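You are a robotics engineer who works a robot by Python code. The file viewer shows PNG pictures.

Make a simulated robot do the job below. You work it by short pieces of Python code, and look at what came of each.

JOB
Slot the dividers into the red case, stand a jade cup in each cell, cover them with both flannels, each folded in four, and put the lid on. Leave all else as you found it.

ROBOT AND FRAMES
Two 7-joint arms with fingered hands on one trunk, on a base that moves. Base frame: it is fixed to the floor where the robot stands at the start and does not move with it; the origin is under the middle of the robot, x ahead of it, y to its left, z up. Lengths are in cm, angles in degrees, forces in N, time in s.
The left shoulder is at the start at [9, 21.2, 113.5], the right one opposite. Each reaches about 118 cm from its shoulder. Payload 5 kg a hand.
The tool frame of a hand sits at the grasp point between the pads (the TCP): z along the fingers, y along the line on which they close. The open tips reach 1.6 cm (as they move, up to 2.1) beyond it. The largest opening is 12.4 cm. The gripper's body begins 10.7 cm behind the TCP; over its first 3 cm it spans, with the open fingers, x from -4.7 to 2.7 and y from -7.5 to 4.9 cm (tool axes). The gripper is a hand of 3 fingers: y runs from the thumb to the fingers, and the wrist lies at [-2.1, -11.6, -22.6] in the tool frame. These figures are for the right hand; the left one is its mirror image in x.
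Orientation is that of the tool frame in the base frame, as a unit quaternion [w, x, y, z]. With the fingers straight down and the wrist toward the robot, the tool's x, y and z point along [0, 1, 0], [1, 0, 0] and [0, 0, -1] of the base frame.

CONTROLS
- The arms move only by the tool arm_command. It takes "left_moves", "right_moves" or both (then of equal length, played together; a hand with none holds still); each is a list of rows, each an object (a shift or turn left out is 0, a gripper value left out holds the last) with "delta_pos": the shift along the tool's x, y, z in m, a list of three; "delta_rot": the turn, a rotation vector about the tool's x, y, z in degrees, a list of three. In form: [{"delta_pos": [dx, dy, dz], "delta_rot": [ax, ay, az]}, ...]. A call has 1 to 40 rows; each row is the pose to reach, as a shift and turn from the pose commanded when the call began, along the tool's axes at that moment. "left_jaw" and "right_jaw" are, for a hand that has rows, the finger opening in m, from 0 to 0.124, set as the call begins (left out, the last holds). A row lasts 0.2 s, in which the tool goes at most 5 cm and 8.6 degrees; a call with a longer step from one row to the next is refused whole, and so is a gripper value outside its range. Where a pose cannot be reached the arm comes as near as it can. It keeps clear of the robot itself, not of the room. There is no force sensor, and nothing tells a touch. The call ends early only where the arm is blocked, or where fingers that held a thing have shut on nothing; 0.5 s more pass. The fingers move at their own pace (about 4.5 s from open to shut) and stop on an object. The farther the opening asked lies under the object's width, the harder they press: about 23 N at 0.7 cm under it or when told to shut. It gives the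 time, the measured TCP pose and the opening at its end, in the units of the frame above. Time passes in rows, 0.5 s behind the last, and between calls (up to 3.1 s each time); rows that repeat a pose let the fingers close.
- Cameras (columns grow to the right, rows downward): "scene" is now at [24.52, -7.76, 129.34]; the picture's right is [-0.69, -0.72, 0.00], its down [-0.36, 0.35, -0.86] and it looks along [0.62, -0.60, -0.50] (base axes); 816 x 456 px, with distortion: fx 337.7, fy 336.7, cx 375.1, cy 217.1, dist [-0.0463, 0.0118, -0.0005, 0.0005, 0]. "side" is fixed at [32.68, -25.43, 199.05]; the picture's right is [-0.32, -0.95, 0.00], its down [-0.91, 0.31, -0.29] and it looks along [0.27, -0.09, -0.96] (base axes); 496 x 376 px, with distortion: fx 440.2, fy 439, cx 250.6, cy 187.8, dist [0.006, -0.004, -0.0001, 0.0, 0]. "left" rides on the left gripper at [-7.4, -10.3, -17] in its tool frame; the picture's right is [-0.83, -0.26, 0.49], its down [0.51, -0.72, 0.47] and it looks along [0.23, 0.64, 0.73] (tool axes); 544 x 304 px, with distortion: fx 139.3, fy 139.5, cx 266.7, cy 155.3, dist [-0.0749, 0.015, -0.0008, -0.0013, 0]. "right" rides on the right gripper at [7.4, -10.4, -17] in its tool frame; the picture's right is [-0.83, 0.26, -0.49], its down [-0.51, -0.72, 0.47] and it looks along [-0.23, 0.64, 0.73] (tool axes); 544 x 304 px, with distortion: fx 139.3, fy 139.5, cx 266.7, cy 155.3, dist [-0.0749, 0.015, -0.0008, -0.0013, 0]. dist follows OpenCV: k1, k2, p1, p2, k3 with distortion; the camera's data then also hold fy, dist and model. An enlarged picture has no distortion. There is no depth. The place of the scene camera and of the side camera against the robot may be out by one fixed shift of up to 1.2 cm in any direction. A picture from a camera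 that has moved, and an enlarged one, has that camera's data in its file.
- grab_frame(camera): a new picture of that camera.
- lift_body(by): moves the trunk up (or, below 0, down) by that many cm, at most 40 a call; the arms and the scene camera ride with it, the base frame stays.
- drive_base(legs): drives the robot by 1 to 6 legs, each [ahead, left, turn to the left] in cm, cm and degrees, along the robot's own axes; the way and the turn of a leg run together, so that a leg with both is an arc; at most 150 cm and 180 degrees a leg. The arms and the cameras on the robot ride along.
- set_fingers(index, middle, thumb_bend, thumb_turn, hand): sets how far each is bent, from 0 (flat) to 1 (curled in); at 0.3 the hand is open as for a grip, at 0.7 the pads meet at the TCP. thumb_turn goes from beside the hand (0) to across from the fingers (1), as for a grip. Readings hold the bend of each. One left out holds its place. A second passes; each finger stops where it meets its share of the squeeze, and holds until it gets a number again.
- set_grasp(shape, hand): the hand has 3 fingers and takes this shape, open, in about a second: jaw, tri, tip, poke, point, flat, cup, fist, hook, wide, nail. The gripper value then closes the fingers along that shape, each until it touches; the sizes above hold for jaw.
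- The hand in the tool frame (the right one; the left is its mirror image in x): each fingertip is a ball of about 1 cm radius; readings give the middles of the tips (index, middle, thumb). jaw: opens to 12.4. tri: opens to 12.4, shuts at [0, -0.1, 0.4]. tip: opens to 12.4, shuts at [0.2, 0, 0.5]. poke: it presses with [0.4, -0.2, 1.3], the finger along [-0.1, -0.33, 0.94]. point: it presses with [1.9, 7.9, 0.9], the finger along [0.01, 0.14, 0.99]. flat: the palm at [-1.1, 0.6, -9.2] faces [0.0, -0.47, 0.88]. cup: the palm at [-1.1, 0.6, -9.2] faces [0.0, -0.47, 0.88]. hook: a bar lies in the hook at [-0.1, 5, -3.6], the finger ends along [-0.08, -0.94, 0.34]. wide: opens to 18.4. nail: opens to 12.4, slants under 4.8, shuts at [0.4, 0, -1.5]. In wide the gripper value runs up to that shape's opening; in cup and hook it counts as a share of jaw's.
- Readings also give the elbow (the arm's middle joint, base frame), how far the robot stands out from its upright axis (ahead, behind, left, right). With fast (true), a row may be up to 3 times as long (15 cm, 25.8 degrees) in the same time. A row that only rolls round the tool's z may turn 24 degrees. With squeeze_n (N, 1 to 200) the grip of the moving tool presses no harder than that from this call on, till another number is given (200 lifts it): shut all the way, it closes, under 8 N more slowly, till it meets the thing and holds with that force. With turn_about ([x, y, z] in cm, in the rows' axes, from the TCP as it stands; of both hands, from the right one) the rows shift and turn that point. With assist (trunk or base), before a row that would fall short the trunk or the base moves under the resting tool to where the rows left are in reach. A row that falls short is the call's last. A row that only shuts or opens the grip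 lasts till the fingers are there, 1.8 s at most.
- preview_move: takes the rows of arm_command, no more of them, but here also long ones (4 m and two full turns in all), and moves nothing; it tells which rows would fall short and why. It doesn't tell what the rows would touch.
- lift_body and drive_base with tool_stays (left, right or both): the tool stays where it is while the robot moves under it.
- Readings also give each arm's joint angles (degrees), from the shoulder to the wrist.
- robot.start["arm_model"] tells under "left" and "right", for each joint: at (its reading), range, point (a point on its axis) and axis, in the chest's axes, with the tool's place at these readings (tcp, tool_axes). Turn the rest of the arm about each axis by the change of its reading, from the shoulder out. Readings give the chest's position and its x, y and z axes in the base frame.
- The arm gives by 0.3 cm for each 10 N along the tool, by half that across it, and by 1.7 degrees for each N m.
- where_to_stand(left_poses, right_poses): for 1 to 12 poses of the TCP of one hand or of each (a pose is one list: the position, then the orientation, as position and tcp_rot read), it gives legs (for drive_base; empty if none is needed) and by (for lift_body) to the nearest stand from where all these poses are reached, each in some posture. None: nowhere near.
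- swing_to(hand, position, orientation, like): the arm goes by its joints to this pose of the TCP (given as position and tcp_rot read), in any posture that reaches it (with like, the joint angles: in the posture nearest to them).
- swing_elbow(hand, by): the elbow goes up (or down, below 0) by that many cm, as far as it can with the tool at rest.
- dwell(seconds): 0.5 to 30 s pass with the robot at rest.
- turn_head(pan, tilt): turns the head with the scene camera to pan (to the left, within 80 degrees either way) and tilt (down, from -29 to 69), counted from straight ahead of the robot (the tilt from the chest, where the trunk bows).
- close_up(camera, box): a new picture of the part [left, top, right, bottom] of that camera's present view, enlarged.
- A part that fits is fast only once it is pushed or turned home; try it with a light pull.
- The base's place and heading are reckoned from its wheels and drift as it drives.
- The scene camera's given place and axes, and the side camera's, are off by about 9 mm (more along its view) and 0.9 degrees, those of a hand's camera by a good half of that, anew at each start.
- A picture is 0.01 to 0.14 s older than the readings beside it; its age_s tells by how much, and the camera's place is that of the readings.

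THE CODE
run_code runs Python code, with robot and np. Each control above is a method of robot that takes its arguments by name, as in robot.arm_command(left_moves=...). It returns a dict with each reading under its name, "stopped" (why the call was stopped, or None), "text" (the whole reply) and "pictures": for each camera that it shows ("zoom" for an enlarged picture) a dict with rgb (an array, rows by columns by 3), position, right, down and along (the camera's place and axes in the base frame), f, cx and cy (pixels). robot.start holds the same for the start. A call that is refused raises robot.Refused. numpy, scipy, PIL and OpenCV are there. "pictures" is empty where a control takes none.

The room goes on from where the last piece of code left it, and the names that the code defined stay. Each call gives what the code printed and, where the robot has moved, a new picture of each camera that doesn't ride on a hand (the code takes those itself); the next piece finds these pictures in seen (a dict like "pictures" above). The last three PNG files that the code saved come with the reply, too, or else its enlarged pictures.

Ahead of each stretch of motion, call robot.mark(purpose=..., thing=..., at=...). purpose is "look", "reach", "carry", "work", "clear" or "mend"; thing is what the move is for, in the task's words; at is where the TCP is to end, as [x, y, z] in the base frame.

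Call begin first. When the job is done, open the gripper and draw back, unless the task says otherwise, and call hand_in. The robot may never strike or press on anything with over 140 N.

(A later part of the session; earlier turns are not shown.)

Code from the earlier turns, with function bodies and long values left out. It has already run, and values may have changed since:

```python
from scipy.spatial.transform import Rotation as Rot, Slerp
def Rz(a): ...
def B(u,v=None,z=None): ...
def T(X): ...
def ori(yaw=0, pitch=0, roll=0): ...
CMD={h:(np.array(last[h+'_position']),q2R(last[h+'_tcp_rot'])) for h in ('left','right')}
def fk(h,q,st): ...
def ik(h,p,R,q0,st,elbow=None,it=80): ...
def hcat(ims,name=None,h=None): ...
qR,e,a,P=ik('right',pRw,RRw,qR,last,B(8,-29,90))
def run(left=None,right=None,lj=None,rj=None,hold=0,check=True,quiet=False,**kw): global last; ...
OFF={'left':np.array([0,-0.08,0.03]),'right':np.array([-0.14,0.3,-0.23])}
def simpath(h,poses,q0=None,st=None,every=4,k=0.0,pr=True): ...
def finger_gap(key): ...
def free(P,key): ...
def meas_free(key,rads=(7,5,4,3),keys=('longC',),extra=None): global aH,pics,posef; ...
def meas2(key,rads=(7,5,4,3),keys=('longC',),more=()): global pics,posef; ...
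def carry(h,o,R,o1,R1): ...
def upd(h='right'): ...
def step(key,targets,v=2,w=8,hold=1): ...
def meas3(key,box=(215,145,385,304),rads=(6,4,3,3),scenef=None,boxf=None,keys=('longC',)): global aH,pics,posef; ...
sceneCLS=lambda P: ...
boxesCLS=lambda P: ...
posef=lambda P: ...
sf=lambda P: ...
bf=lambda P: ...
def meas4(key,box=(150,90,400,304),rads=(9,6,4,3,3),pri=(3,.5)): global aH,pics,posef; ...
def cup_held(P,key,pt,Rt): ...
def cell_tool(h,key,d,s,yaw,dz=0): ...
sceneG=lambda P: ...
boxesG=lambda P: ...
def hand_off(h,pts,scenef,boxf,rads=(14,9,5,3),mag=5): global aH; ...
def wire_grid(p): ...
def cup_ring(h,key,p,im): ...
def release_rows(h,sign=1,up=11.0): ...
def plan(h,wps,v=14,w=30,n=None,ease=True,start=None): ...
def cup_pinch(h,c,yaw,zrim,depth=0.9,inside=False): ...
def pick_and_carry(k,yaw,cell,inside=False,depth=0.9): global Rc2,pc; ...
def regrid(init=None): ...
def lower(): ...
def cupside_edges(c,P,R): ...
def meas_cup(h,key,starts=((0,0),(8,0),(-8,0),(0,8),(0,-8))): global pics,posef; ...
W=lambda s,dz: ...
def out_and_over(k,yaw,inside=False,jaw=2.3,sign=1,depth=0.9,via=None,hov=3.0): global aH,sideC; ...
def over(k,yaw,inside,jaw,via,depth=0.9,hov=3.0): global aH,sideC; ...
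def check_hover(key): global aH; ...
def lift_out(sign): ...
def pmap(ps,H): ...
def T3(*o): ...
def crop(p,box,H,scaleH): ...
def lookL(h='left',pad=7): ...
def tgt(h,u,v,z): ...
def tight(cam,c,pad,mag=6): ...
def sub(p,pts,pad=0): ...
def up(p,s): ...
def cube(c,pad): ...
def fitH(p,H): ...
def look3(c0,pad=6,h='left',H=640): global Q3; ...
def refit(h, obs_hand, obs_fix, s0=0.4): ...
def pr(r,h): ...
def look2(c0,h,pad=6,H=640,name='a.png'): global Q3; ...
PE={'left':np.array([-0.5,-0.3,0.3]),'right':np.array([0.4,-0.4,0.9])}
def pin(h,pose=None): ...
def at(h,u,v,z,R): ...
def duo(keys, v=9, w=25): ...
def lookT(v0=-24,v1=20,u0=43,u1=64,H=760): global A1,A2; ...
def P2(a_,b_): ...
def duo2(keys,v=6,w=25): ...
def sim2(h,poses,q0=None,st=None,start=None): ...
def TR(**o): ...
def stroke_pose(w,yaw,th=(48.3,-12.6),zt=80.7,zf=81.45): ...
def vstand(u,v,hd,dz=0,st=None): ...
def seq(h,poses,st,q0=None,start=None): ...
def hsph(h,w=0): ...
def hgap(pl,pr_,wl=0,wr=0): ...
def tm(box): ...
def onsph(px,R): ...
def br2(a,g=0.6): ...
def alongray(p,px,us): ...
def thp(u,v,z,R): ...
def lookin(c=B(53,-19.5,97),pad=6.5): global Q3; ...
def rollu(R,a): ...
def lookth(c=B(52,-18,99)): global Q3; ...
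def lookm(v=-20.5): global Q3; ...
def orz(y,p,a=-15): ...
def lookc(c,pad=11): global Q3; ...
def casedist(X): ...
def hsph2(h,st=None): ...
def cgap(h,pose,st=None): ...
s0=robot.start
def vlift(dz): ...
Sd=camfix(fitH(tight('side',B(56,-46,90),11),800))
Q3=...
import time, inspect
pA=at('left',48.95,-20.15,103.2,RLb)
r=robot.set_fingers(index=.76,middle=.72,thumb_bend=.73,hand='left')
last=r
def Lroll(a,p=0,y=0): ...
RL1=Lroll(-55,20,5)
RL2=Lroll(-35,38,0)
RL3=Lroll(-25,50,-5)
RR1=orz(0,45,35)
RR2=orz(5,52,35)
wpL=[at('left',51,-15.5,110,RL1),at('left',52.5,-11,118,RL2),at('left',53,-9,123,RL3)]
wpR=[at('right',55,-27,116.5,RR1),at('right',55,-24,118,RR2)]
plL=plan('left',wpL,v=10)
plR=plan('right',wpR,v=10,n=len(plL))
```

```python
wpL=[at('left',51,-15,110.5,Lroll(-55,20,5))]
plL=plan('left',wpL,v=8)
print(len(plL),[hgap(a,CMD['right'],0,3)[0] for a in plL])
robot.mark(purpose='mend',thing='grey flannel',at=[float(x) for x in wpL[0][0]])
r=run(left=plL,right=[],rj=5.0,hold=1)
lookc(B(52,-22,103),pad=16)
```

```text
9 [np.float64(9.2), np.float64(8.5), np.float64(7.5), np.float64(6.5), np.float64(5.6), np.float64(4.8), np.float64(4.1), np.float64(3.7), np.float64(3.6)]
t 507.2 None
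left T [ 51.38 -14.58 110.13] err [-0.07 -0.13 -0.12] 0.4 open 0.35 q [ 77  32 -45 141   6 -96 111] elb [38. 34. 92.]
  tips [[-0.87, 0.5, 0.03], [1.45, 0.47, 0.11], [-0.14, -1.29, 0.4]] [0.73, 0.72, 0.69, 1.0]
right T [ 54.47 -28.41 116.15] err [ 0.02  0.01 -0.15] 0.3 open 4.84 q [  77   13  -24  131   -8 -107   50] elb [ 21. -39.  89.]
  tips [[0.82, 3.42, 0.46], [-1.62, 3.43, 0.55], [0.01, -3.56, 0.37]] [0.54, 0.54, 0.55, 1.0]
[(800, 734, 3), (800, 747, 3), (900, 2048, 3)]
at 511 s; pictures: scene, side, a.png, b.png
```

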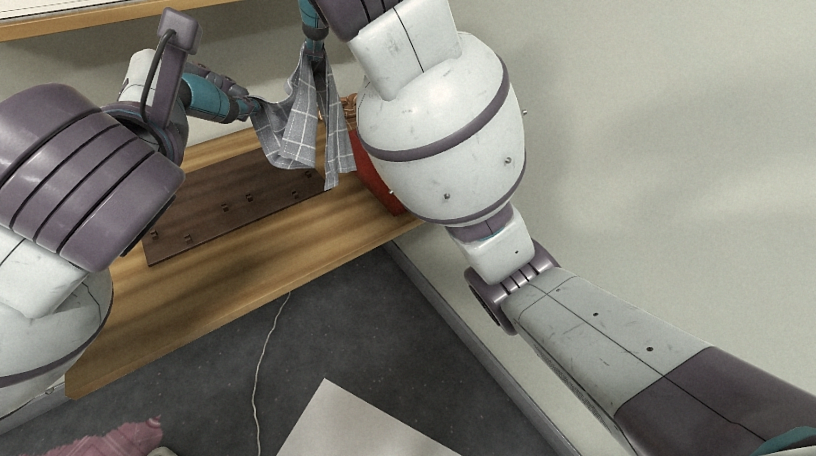

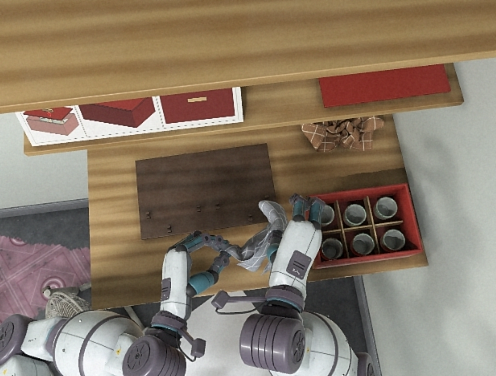

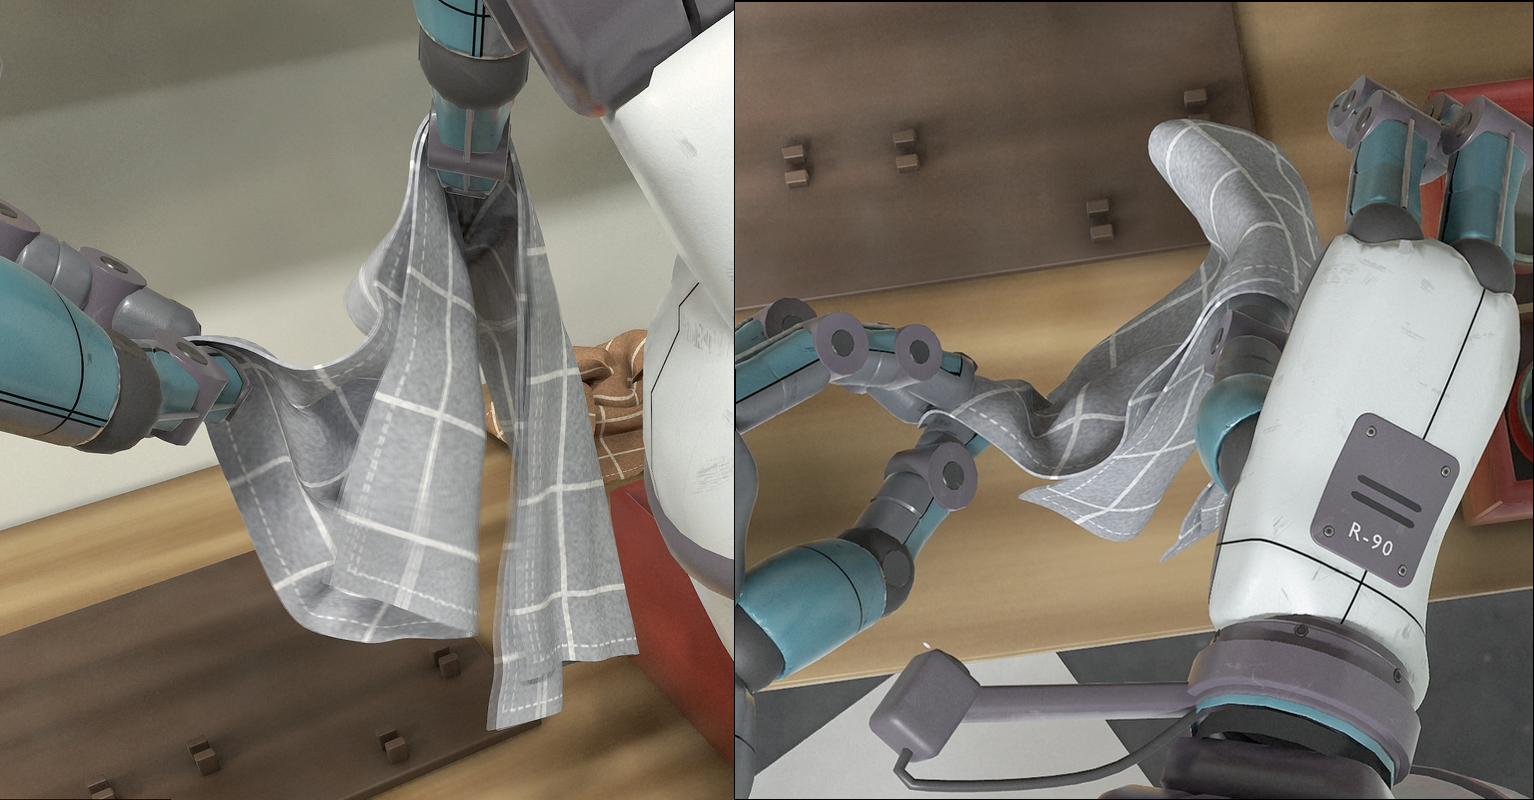

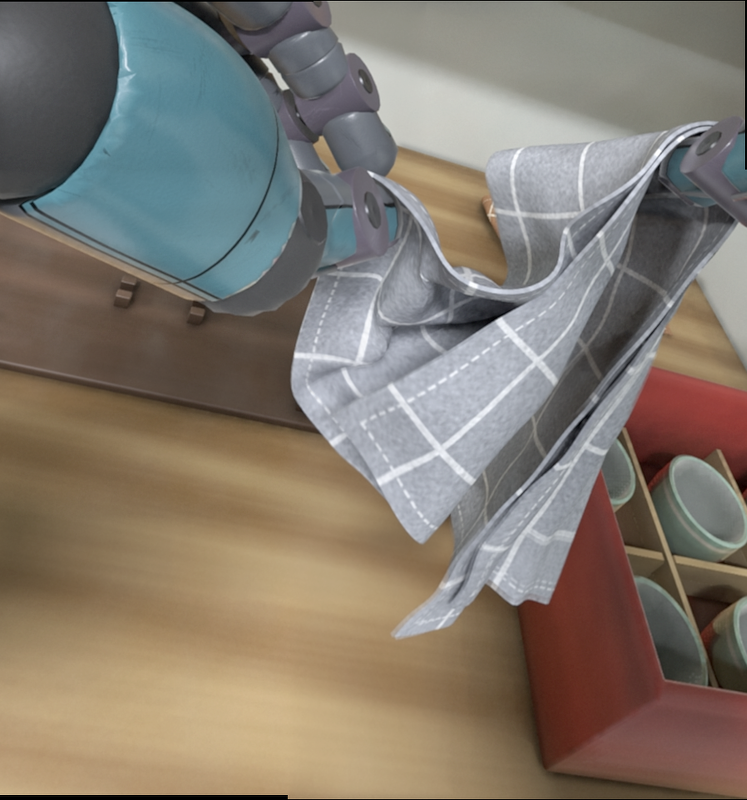

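```python
wpL=[at('left',52,-12.5,114,Lroll(-45,30,0),5),at('left',54,-6,123,Lroll(-25,48,-5)),at('left',55,-3,128,Lroll(-20,52,-8))]
R0=CMD['right'][1]
wpR=[(tgt('right',52,-30.5,117),orz(-5,36,32),3),(tgt('right',49.5,-35,115),orz(5,28,22),6),(tgt('right',49,-36,110),orz(20,25,15),6)]
plL=plan('left',wpL,v=10); plR=plan('right',wpR,v=10,n=len(plL))
o=simpath('left',plL,every=3);o=simpath('right',plR,every=3)
print([hgap(a,b,0,6)[0] for a,b in zip(plL,plR)]);print([round(np.linalg.norm(pin('left',a)-pin('right',b)),1) for a,b in zip(plL,plR)])
```

```text
Traceback (most recent call last):
  File "code268", line 1, in <module>
    wpL=[at('left',52,-12.5,114,Lroll(-45,30,0),5),at('left',54,-6,123,Lroll(-25,48,-5)),at('left',55,-3,128,Lroll(-20,52,-8))]
         ~~^^^^^^^^^^^^^^^^^^^^^^^^^^^^^^^^^^^^^^^
TypeError: at() takes 5 positional arguments but 6 were given
at 511 s; pictures: none, as the robot has not moved
```

```python
def at(h,u,v,z,R,sp=None):
    p=B(u,v,z)-OFF[h]-R@PE[h]
    return (p,R) if sp is None else (p,R,sp)
wpL=[at('left',52,-12.5,114,Lroll(-45,30,0),5),at('left',54,-6,123,Lroll(-25,48,-5)),at('left',55,-3,128,Lroll(-20,52,-8))]
R0=CMD['right'][1]
wpR=[(tgt('right',52,-30.5,117),orz(-5,36,32),3),(tgt('right',49.5,-35,115),orz(5,28,22),6),(tgt('right',49,-36,110),orz(20,25,15),6)]
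plL=plan('left',wpL,v=10); plR=plan('right',wpR,v=10,n=len(plL))
o=simpath('left',plL,every=3);o=simpath('right',plR,every=3)
print([float(hgap(a,b,0,6)[0]) for a,b in zip(plL,plR)]);print([float(round(np.linalg.norm(pin('left',a)-pin('right',b)),1)) for a,b in zip(plL,plR)])
```

```text
2 [ 52. -14. 111.] [ 80  32 -46 141   6 -99 109] m 3 e 0.0 elb [39. 34. 93.] wr [ 31.  -1. 120.]
   5 [ 52. -12. 114.] [  85   34  -47  142    6 -103  103] m 2 e 0.0 elb [41. 34. 97.] wr [ 31.  -1. 122.]
   8 [ 53.  -9. 118.] [  92   36  -49  142    5 -107   95] m 2 e 0.0 elb [ 43.  36. 102.] wr [ 31.   0. 125.]
   11 [ 54.  -5. 124.] [  99   40  -50  143    5 -108   86] m 1 e 0.0 elb [ 44.  38. 107.] wr [ 30.   2. 128.]
   14 [ 55.  -3. 128.] [ 102   44  -47  142   10 -104   81] m 2 e 0.0 elb [ 43.  41. 109.] wr [ 31.   4. 132.]
   15 [ 55.  -2. 128.] [ 102   44  -46  142   10 -104   81] m 2 e 0.0 elb [ 43.  41. 110.] wr [ 31.   5. 132.]
   2 [ 54. -29. 117.] [  78   14  -23  132   -6 -109   49] m 6 e 0.0 elb [ 21. -40.  89.] wr [ 32. -22. 128.]
   5 [ 53. -31. 117.] [  78   15  -21  133   -2 -109   47] m 6 e 0.0 elb [ 20. -41.  89.] wr [ 31. -24. 129.]
   8 [ 51. -34. 116.] [  76   20  -12  133   14 -107   38] m 8 e 0.0 elb [ 18. -44.  89.] wr [ 29. -31. 130.]
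   11 [ 50. -36. 114.] [  72   23   -5  131   31 -101   26] m 13 e 0.0 elb [ 14. -47.  88.] wr [ 29. -37. 129.]
   14 [ 49. -36. 111.] [ 68  25  -1 127  45 -95  14] m 17 e 0.0 elb [ 11. -48.  87.] wr [ 30. -42. 126.]
   15 [ 49. -36. 110.] [ 67  26  -1 127  46 -95  13] m 17 e 0.0 elb [ 11. -48.  86.] wr [ 30. -42. 126.]
[3.6, 3.7, 3.7, 3.7, 3.7, 3.8, 4.4, 5.8, 7.8, 10.1, 12.1, 14.5, 17.6, 20.7, 22.6, 23.3]
[14.1, 14.4, 15.0, 15.7, 16.6, 17.8, 19.3, 21.5, 24.3, 27.1, 29.5, 31.7, 34.0, 36.3, 37.8, 38.3]
at 511 s; pictures: none, as the robot has not moved
```

```python
def shoulders(st):
    c=np.array(st['chest position']);A=np.array(st['chest axes']).T
    return T(c+A@np.array([2,21.17,0])).round(1),T(c+A@np.array([2,-21.17,0])).round(1)
print(shoulders(last))
print(s0['chest position'],s0['chest axes'],s0['robot x, y, heading'],s0['trunk travel left (down, up)'])
for dz in (5,10): 
    st=vlift(dz); print(dz,shoulders(st),np.round(st['chest axes'],2))
p,R,P=fk('left',np.array(last['left_joint angles']),last); print([T(x).round(1) for x in P], np.linalg.norm(P[5]-P[1]))
print(robot.where_to_stand(left_poses=[list(tgt('left',42,9,103))+list(Rot.from_matrix(ori(-10,20)).as_quat()[[3,0,1,2]])],right_poses=[list(tgt('right',42,-25,103))+list(Rot.from_matrix(ori(10,20)).as_quat()[[3,0,1,2]])]))
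```

```text
(array([  0.8,  20.7, 118.9]), array([-11.1, -19.9, 118.9]))
[7.32, -0.0, 114.63] [[0.8319, 0.0, -0.555], [0.0, 1.0, 0.0], [0.555, 0.0, 0.8319]] [0.15, 0.01, 0.0] [-32.7, 23.7]
Traceback (most recent call last):
  File "code270", line 7, in <module>
    st=vlift(dz); print(dz,shoulders(st),np.round(st['chest axes'],2))
  File "code242", line 6, in vlift
    A=Slerp([0,1],Rot.from_matrix([A1_,A0]))(min(f,1)).as_matrix(); st=dict(last)
      ~~~~~~~~~~~~~~~~~~~~~~~~~~~~~~~~~~~~~~^^^^^^^^^^
ValueError: Interpolation times must be within the range [0, 1], both inclusive.
at 511 s; pictures: none, as the robot has not moved
```

```python
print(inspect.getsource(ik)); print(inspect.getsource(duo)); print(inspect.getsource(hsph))
def vlift(dz,st=None):
    st=dict(st or last); x,y,h=st['robot x, y, heading']; Rb=Rz(h); c1_=Rb.T@(np.array(st['chest position'])-[x,y,0]); A1_=Rb.T@np.array(st['chest axes']).T
    bow=np.degrees(np.arctan2(A1_[0,2],A1_[2,2])); nb=bow-0.56*dz
    A=Rot.from_euler('y',nb,degrees=True).as_matrix()
    st['chest position']=Rb@(c1_+np.array([-0.16*dz,0,dz]))+[x,y,0]; st['chest axes']=(Rb@A).T; return st
def Q(R): return [float(x) for x in Rot.from_matrix(R).as_quat()[[3,0,1,2]]]
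def PQ(p): return [float(x) for x in p[0]]+Q(p[1])
for pt in (-10,0,15,30):
    w=robot.where_to_stand(left_poses=[PQ(at('left',42,7,103,ori(-10,pt)))],right_poses=[PQ(at('right',42,-27,103,ori(10,pt)))])
    print(pt,w['text'].replace('\n',' | '))
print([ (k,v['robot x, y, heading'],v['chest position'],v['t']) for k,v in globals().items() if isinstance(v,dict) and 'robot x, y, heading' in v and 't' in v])
```

```text
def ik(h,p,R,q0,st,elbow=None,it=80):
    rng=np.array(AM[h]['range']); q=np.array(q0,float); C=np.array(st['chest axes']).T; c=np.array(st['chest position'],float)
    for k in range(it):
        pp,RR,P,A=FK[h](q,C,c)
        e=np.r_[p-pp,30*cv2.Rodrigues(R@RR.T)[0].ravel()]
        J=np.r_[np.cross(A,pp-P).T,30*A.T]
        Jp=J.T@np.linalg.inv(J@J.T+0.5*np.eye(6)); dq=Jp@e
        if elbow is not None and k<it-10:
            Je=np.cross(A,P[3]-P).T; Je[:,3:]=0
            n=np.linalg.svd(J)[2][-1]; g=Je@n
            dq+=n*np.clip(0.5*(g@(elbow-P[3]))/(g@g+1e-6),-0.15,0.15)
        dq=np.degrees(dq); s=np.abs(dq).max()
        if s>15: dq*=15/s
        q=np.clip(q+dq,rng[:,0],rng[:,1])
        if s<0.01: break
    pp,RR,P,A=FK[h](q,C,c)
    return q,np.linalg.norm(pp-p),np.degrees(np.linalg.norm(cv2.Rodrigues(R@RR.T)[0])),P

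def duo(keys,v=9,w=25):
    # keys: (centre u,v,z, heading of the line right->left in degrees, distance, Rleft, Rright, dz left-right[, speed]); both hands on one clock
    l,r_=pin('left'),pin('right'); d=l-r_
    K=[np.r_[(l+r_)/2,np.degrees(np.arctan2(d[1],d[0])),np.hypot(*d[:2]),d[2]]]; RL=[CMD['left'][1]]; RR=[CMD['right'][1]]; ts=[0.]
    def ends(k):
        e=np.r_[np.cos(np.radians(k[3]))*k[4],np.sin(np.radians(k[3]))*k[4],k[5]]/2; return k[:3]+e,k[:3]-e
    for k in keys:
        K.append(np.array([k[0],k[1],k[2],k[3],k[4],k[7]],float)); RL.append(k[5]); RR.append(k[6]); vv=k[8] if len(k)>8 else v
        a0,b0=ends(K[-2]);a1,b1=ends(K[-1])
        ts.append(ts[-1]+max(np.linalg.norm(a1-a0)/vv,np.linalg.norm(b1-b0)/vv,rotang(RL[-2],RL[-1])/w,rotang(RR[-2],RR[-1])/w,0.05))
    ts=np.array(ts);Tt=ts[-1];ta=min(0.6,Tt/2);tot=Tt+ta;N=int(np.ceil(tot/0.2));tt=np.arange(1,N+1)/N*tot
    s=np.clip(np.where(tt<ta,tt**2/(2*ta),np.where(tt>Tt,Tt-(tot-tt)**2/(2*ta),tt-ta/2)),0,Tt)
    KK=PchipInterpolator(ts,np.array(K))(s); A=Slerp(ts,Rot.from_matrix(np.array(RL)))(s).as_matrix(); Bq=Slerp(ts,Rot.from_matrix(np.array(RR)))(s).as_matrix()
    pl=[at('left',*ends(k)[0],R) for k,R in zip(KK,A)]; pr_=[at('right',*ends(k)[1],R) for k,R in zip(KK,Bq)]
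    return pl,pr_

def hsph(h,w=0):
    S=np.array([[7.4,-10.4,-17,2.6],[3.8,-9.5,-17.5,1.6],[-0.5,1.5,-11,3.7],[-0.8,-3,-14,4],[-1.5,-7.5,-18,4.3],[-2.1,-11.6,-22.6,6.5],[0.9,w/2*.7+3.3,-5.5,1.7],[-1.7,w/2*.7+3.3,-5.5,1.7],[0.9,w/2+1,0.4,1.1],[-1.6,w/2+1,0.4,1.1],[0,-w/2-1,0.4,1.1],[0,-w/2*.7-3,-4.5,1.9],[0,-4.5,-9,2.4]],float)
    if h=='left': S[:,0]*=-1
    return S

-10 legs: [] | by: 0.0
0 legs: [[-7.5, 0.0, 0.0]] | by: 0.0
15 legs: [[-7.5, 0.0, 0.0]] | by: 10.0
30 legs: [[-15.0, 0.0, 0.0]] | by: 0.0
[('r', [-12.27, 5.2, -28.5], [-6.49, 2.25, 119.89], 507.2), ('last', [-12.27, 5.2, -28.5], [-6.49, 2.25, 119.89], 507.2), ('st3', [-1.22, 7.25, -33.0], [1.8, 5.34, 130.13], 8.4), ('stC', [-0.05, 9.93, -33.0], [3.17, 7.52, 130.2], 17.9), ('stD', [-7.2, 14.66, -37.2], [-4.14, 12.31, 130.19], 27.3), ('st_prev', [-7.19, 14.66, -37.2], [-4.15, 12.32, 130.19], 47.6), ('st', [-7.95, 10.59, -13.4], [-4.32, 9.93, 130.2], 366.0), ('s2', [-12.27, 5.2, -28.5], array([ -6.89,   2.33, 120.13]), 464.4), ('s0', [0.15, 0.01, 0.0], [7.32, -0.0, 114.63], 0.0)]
at 511 s; pictures: scene, side
```

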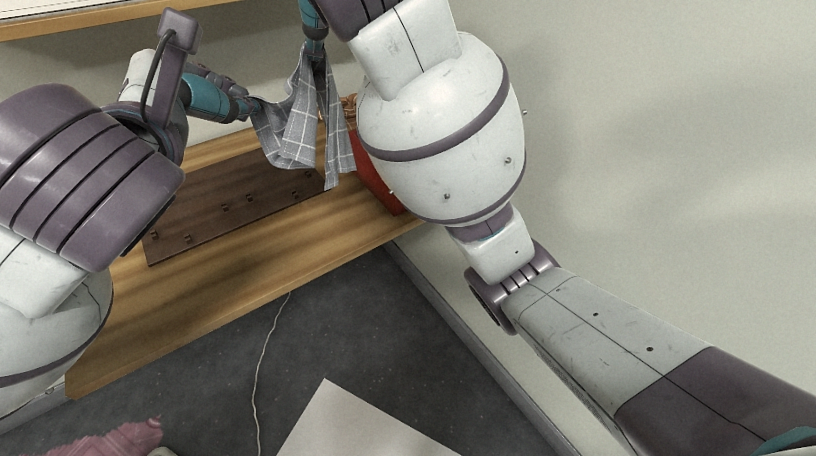

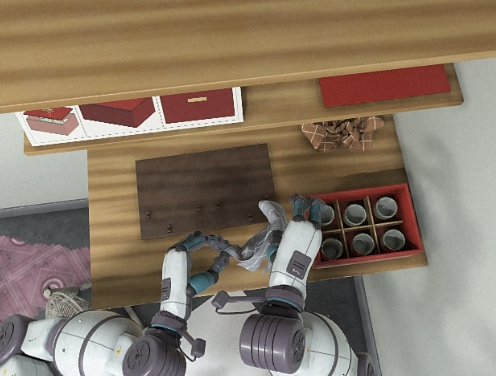

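```python
wpL=[at('left',53,-13,114,Lroll(-45,30,0),5),at('left',56,-8,123,Lroll(-25,45,-5)),at('left',57,-6,128.5,Lroll(-20,48,-8))]
wpR=[(tgt('right',52,-30.5,117),orz(-5,36,32),3),(tgt('right',49.5,-35,115),orz(5,28,22),6),(tgt('right',49,-36,110),orz(20,25,15),6)]
plL=plan('left',wpL,v=10); plR=plan('right',wpR,v=10,n=len(plL))
o=simpath('left',plL,every=5)
g=[float(hgap(a,b,0,min(10,5+0.5*i))[0]) for i,(a,b) in enumerate(zip(plL,plR))];print(g)
if min(g)>2:
    robot.mark(purpose='mend',thing='grey flannel',at=[float(x) for x in wpL[-1][0]])
    r=run(left=plL,right=plR,rj=10,hold=2)
    lookc(B(55,-10,104),pad=22)
```

```text
4 [ 53. -13. 113.] [  83   33  -46  140    6 -101  105] m 4 e 0.0 elb [40. 34. 95.] wr [ 32.  -1. 121.]
   9 [ 56.  -9. 120.] [  95   36  -49  139    7 -106   91] m 5 e 0.0 elb [ 44.  35. 104.] wr [ 33.  -0. 127.]
   14 [ 57.  -6. 128.] [ 104   40  -47  137   13 -103   80] m 7 e 0.0 elb [ 45.  38. 110.] wr [ 34.   2. 134.]
   15 [ 57.  -5. 129.] [ 104   40  -47  137   13 -103   79] m 7 e 0.0 elb [ 45.  38. 110.] wr [ 34.   2. 134.]
[3.6, 3.7, 3.4, 3.2, 3.0, 2.9, 3.3, 4.6, 6.7, 8.9, 10.9, 13.4, 16.4, 19.4, 21.4, 22.0]
t 514.2 None
left T [ 57.33  -5.63 128.55] err [-0.09 -0.21 -0.06] 0.1 open 0.35 q [ 104   40  -46  137   13 -104   79] elb [ 45.  37. 110.]
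  tips [[-0.94, 0.41, -0.11], [1.45, 0.47, 0.11], [-0.14, -1.27, 0.23]] [0.73, 0.72, 0.69, 1.0]
right T [ 49.45 -36.36 110.15] err [ 0.01  0.06 -0.15] 0.3 open 10.07 q [ 67  25  -1 127  46 -95  13] elb [ 11. -48.  86.]
  tips [[0.92, 5.92, 0.51], [-1.72, 6.0, 0.53], [-0.05, -6.1, 0.39]] [0.38, 0.38, 0.38, 0.98]
[(800, 1005, 3), (800, 1126, 3), (900, 964, 3)]
at 520 s; pictures: scene, side, a.png, b.png, c.png
```

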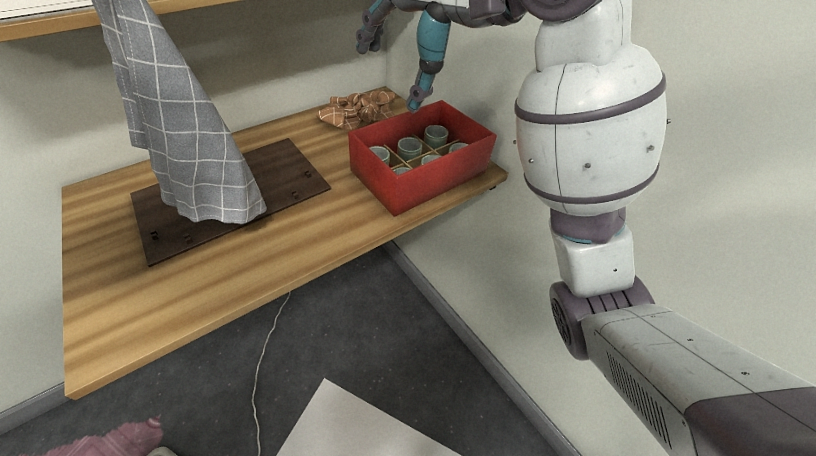

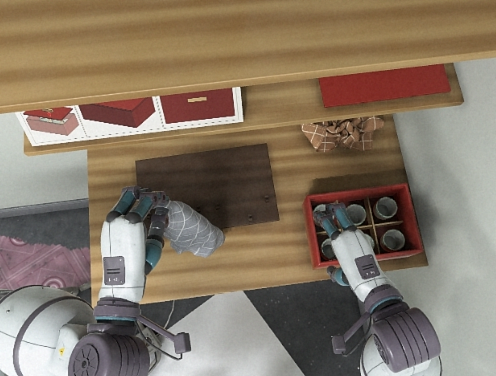

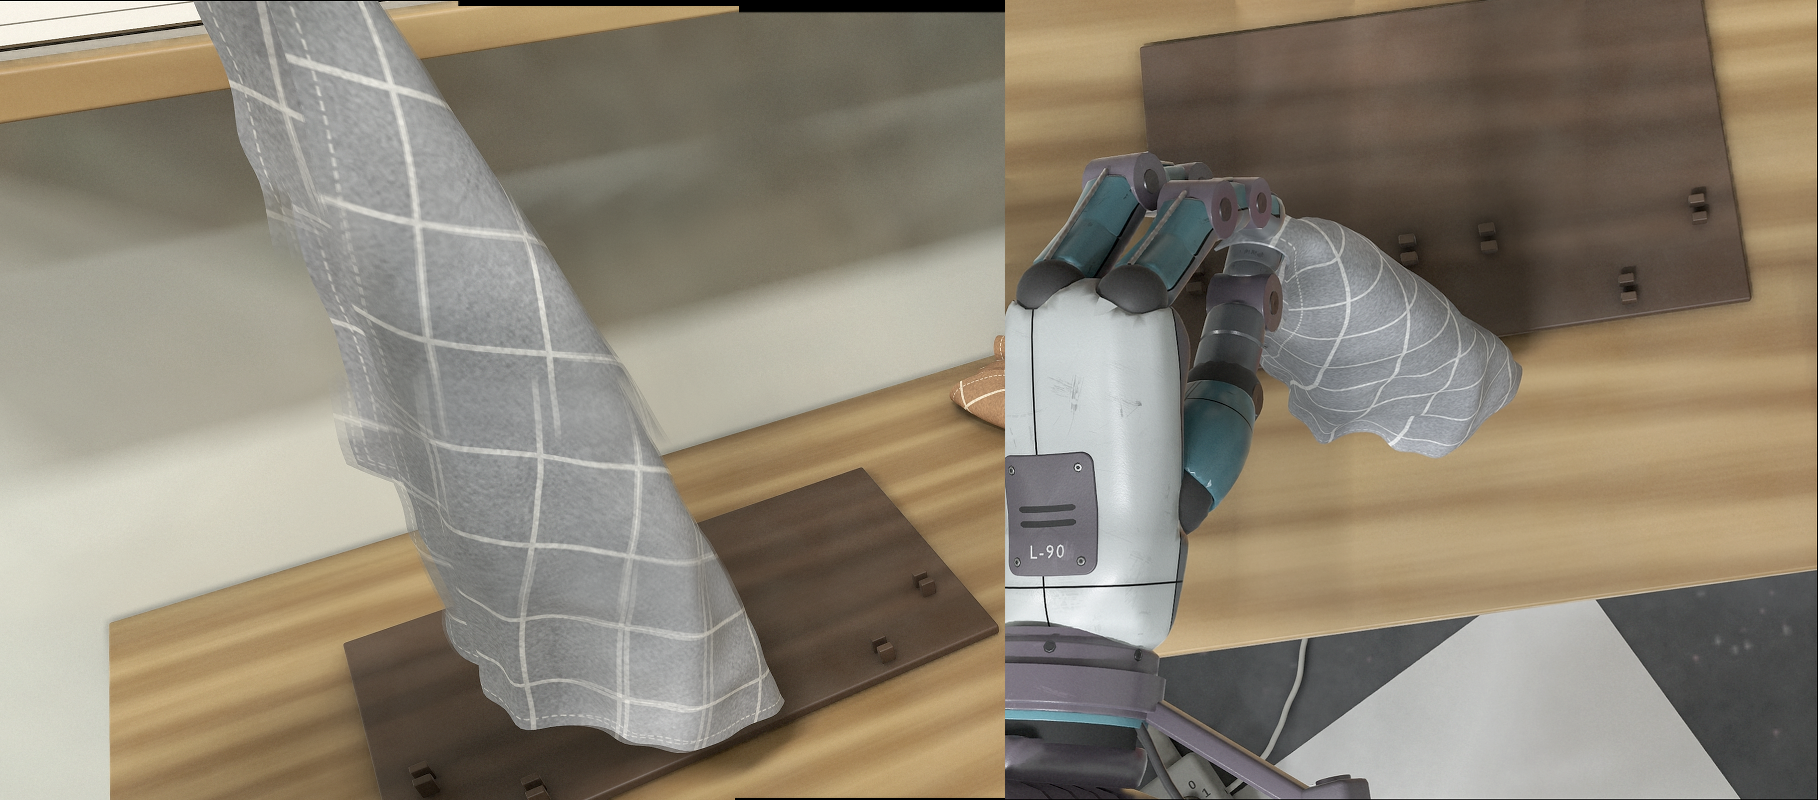

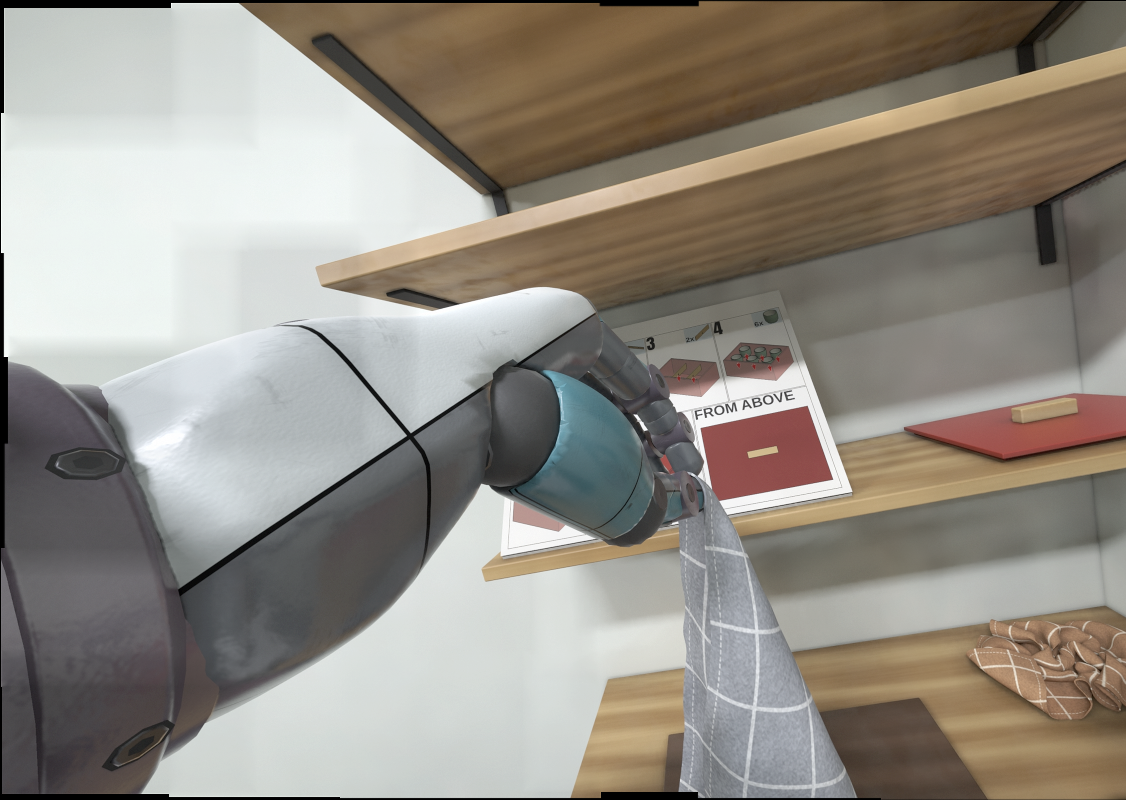

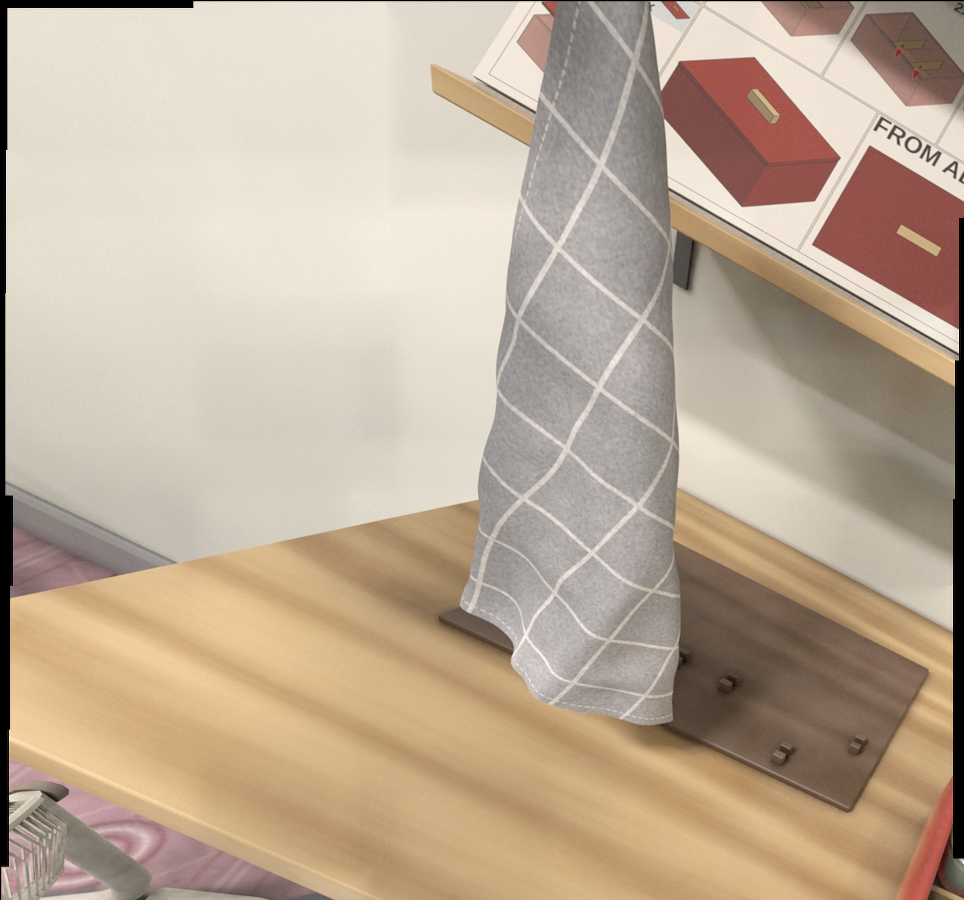

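```python
LID_L=tight('left',B(85,-51.6,119.5),15)
cB=B(52,-7,93)
Q3=[fitH(tight('scene',cB,14),900),fitH(tight('left',cB,14),800),fitH(tight('right',cB,14),900)]
Sd=fitH(tight('side',cB,12),900)
hcat([br2(Q3[0]['rgb'],.8),br2(Sd['rgb'],.8)],'a.png');hcat([br2(Q3[1]['rgb'],.8)],'b.png');hcat([br2(Q3[2]['rgb'],.7)],'c.png');print([q['rgb'].shape for q in Q3])
```

```text
Traceback (most recent call last):
  File "code273", line 3, in <module>
    Q3=[fitH(tight('scene',cB,14),900),fitH(tight('left',cB,14),800),fitH(tight('right',cB,14),900)]
                                       ~~~~^^^^^^^^^^^^^^^^^^^^^^^^^
  File "code117", line 6, in fitH
    def fitH(p,H): return up(p,H/p['rgb'].shape[0])
                               ~^~~~~~~~~~~~~~~~~~
ZeroDivisionError: division by zero
at 520 s; pictures: 2874_zoom.png, 2875_zoom.png, 2876_zoom.png
```

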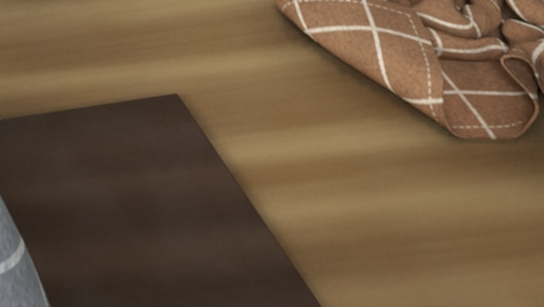

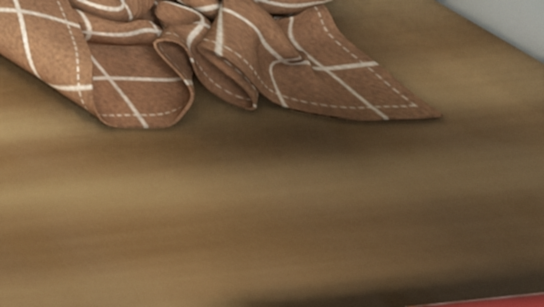

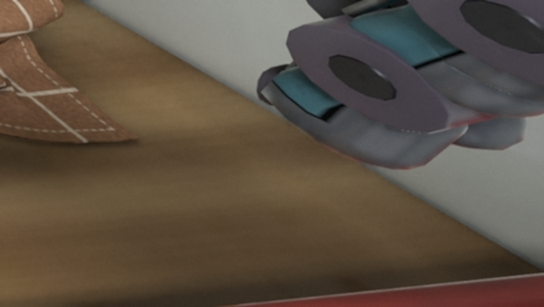

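```python
Q3=[fitH(tight('scene',cB,14),900),None,fitH(tight('right',cB,14),900)]
Sd=fitH(tight('side',cB,12),900)
hcat([br2(Q3[0]['rgb'],.8),br2(Sd['rgb'],.8)],'a.png');hcat([br2(Q3[2]['rgb'],.7)],'c.png');print(Q3[0]['rgb'].shape,Q3[2]['rgb'].shape,Sd['rgb'].shape)
```

```text
(900, 1171, 3) (900, 1167, 3) (900, 910, 3)
at 520 s; pictures: c.png
```

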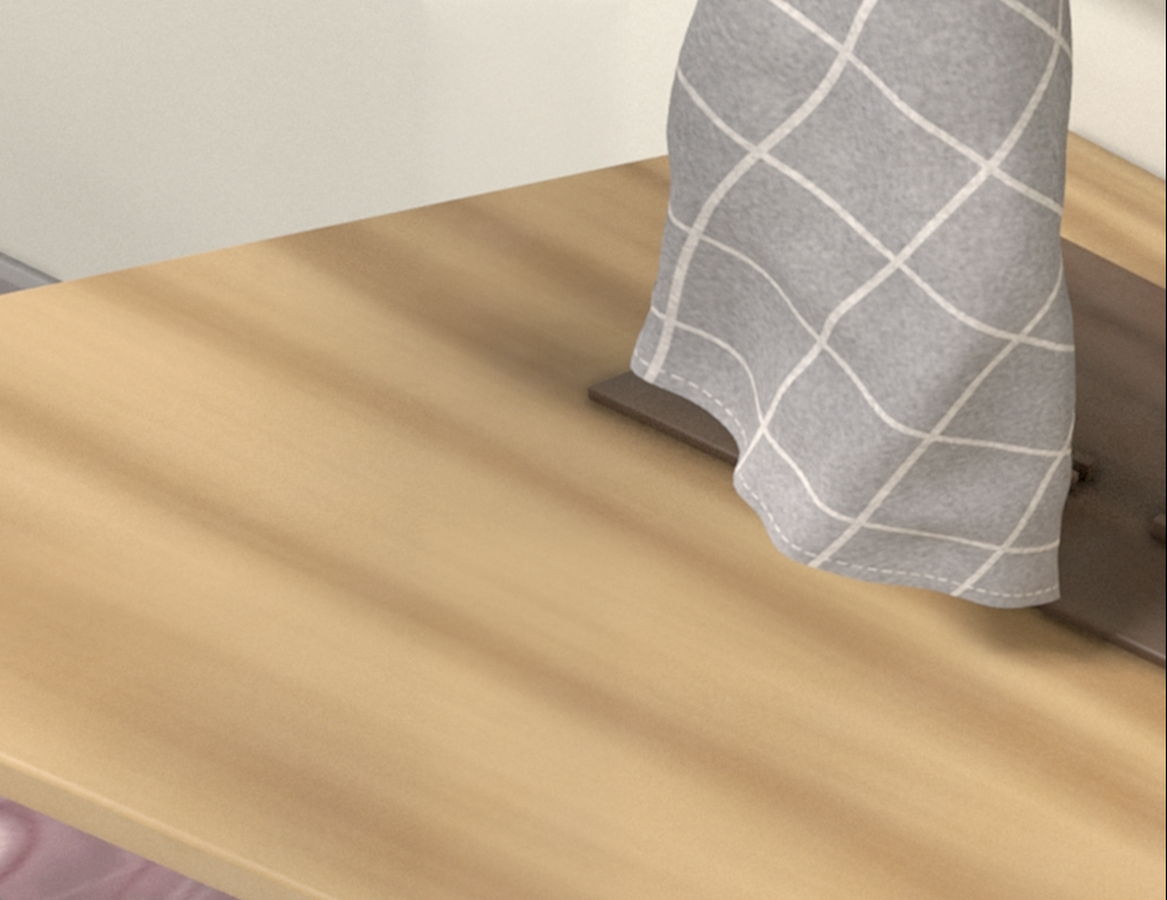

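```python
Q3[0]=fitH(tight('scene',B(53,-5,100),16),1100)
hcat([br2(Q3[0]['rgb'],.8)],'a.png');hcat([br2(Sd['rgb'],.8)],'b.png')
p=fitH(tight('left',B(56,-6,120),9),900);hcat([br2(p['rgb'],.8)],'c.png')
```

```text
at 520 s; pictures: a.png, b.png, c.png
```

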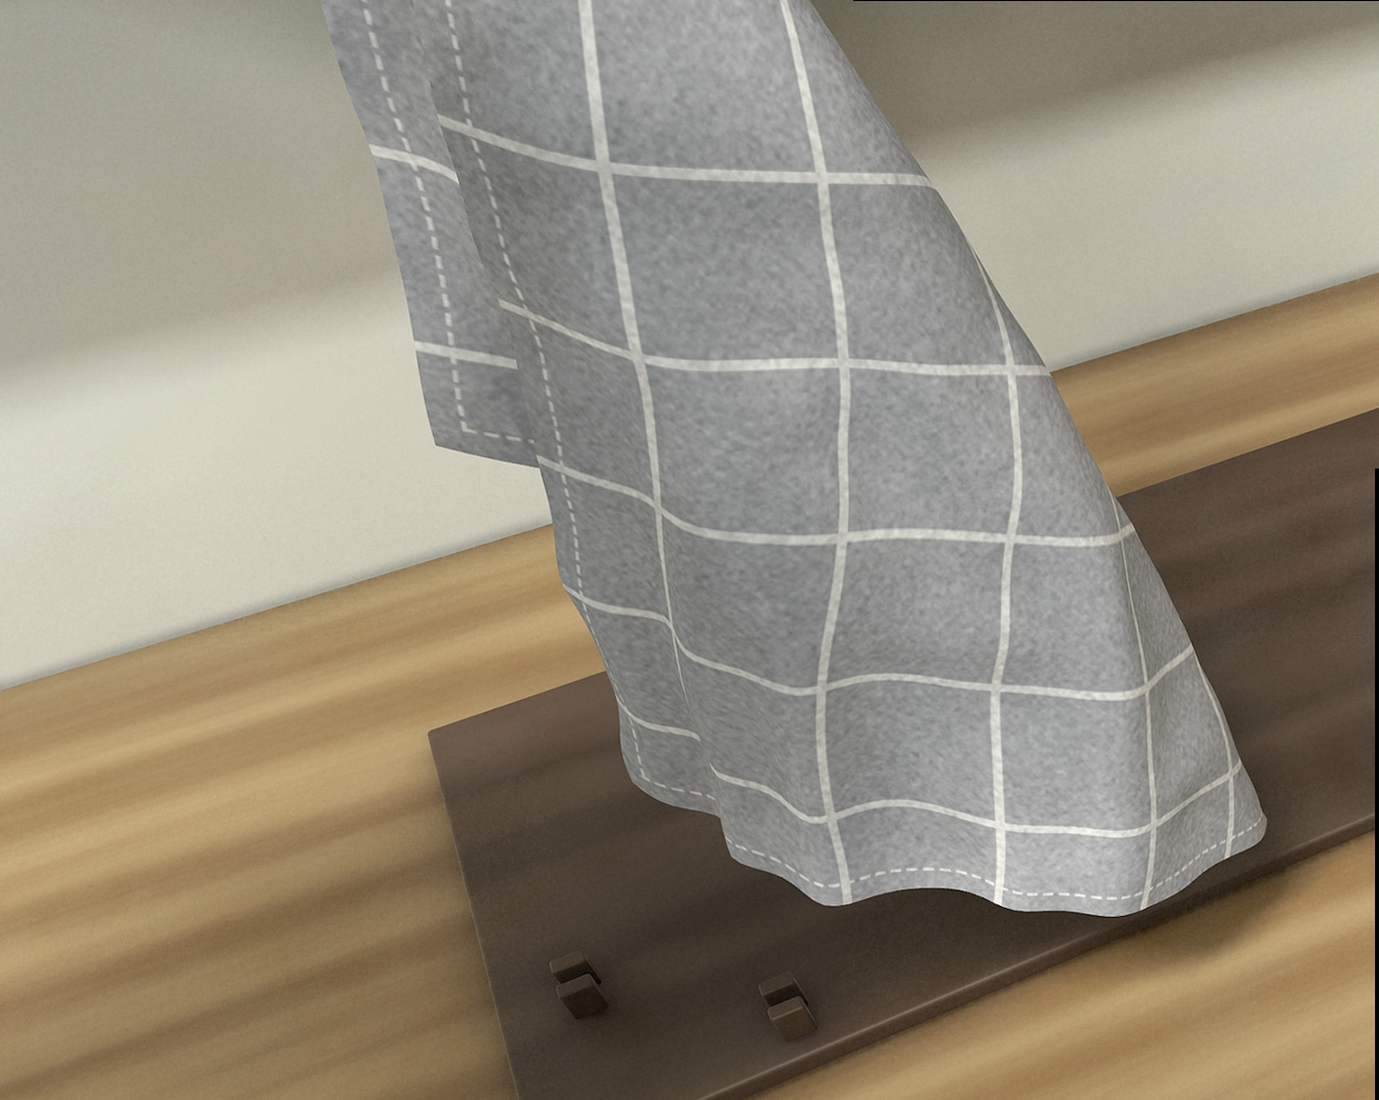

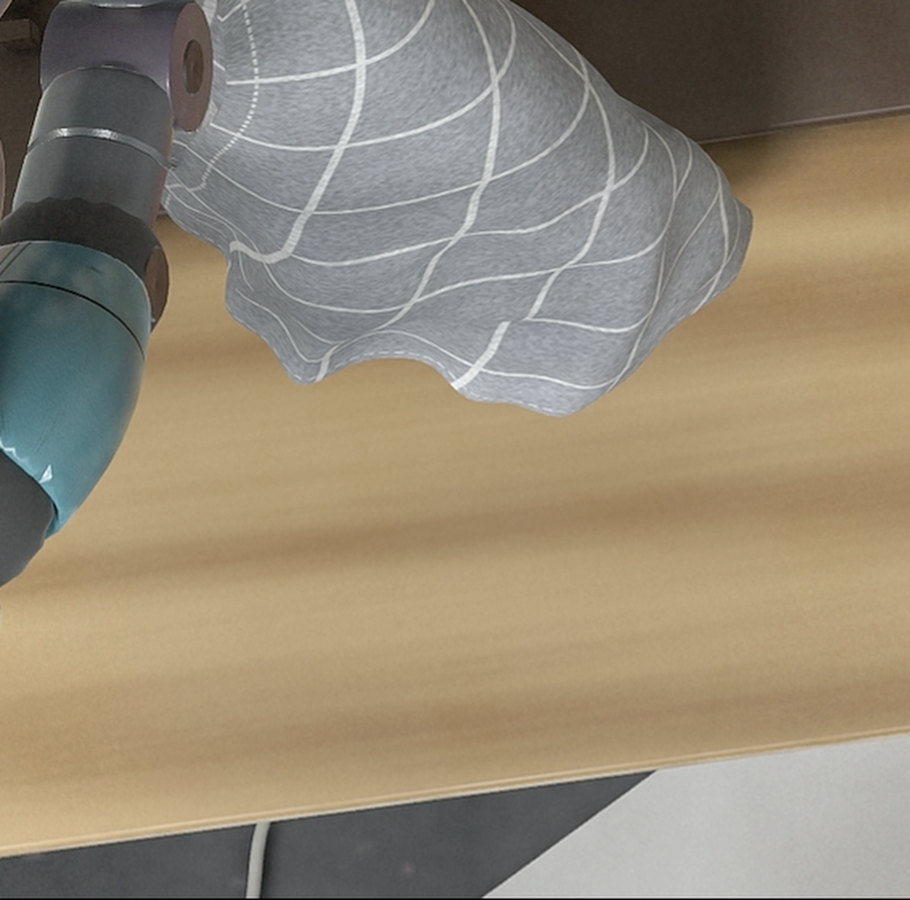

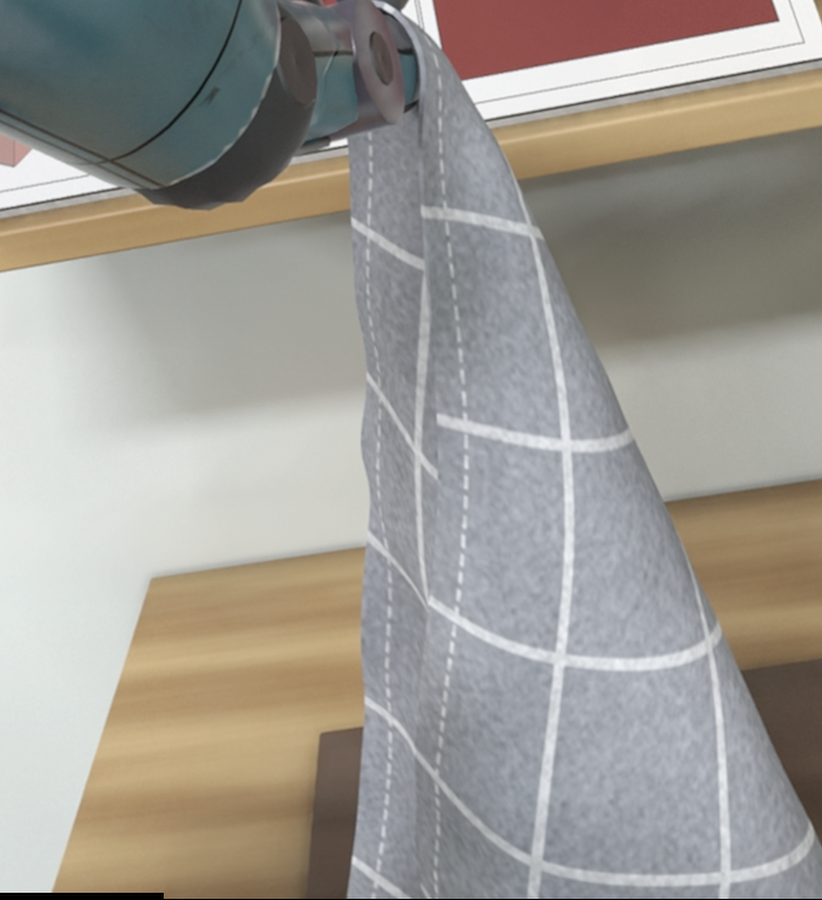

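```python
for RLh in (orz(15,70,90),orz(25,65,90),orz(10,60,80)):
    print('x',T(RLh[:,0]).round(2),'y',T(RLh[:,1]).round(2),'z',T(RLh[:,2]).round(2))
    wpL=[at('left',61,-13,129.5,RLh)]
    plL=plan('left',wpL,v=10); o=simpath('left',plL,every=5)
RRh=orz(15,72,90)
wpR=[(tgt('right',50,-27,104),orz(18,50,55)),(tgt('right',49,-17,96),RRh),(tgt('right',57,-13,93),RRh)]
plR=plan('right',wpR,v=10); o=simpath('right',plR,every=4)
```

```text
x [0.33 0.09 0.94] y [ 0.26 -0.97  0.  ] z [ 0.91  0.24 -0.34]
   4 [ 58.  -7. 129.] [110  41 -52 134  18 -98  62] m 10 e 0.0 elb [ 45.  38. 114.] wr [ 35.   1. 135.]
   9 [ 59.  -9. 129.] [118  41 -60 130  25 -92  38] m 14 e 0.0 elb [ 46.  38. 119.] wr [ 36.  -2. 137.]
   14 [ 61. -12. 130.] [126  39 -67 125  32 -88  14] m 19 e 0.0 elb [ 46.  36. 124.] wr [ 38.  -5. 139.]
   19 [ 61. -13. 130.] [131  37 -73 121  37 -86  -5] m 23 e 0.0 elb [ 46.  34. 127.] wr [ 39.  -7. 140.]
x [0.38 0.18 0.91] y [ 0.42 -0.91  0.  ] z [ 0.82  0.38 -0.42]
   4 [ 58.  -7. 129.] [ 111   40  -52  133   20 -100   61] m 11 e 0.0 elb [ 46.  37. 114.] wr [ 35.   0. 136.]
   9 [ 60. -10. 129.] [120  38 -60 127  28 -97  37] m 17 e 0.0 elb [ 46.  35. 120.] wr [ 37.  -3. 139.]
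   14 [ 61. -12. 130.] [128  34 -68 120  35 -96  14] m 19 e 0.0 elb [ 47.  32. 125.] wr [ 38.  -8. 141.]
   18 [ 61. -13. 130.] [132  32 -72 117  38 -96   1] m 19 e 0.0 elb [ 47.  30. 128.] wr [ 39. -11. 141.]
x [0.45 0.26 0.85] y [ 0.26 -0.95  0.15] z [ 0.85  0.15 -0.5 ]
   4 [ 58.  -7. 129.] [109  42 -51 134  19 -96  62] m 10 e 0.0 elb [ 45.  39. 114.] wr [ 35.   1. 135.]
   9 [ 60. -10. 129.] [117  42 -58 129  28 -88  37] m 15 e 0.0 elb [ 45.  38. 118.] wr [ 38.  -1. 138.]
   14 [ 61. -12. 130.] [125  40 -64 123  38 -83  11] m 21 e 0.0 elb [ 46.  37. 123.] wr [ 40.  -4. 141.]
   17 [ 61. -13. 130.] [127  39 -67 120  42 -82   2] m 24 e 0.0 elb [ 46.  36. 125.] wr [ 40.  -5. 141.]
   3 [ 50. -34. 109.] [ 61  19  -1 132  33 -91  24] m 12 e 0.0 elb [  9. -42.  82.] wr [ 29. -38. 121.]
   7 [ 50. -29. 106.] [ 51   7  -5 139   9 -84  39] m 5 e 0.0 elb [  6. -31.  76.] wr [ 27. -30. 115.]
   11 [ 50. -24. 102.] [ 39  -7 -11 140 -13 -72  54] m 4 e 0.0 elb [  0. -16.  72.] wr [ 26. -22. 108.]
   15 [ 49. -18.  97.] [ 24 -23 -16 137 -30 -56  72] m 0 e 0.0 elb [-8. -1. 75.] wr [ 25. -14. 102.]
   19 [ 53. -15.  94.] [ 24 -23 -20 129 -39 -51  86] m 0 e 0.0 elb [-7. -0. 75.] wr [29. -9. 99.]
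   22 [ 57. -13.  93.] [ 28 -23 -20 123 -41 -51  90] m 0 e 0.0 elb [-4. -1. 75.] wr [33. -8. 98.]
at 520 s; pictures: none, as the robot has not moved
```

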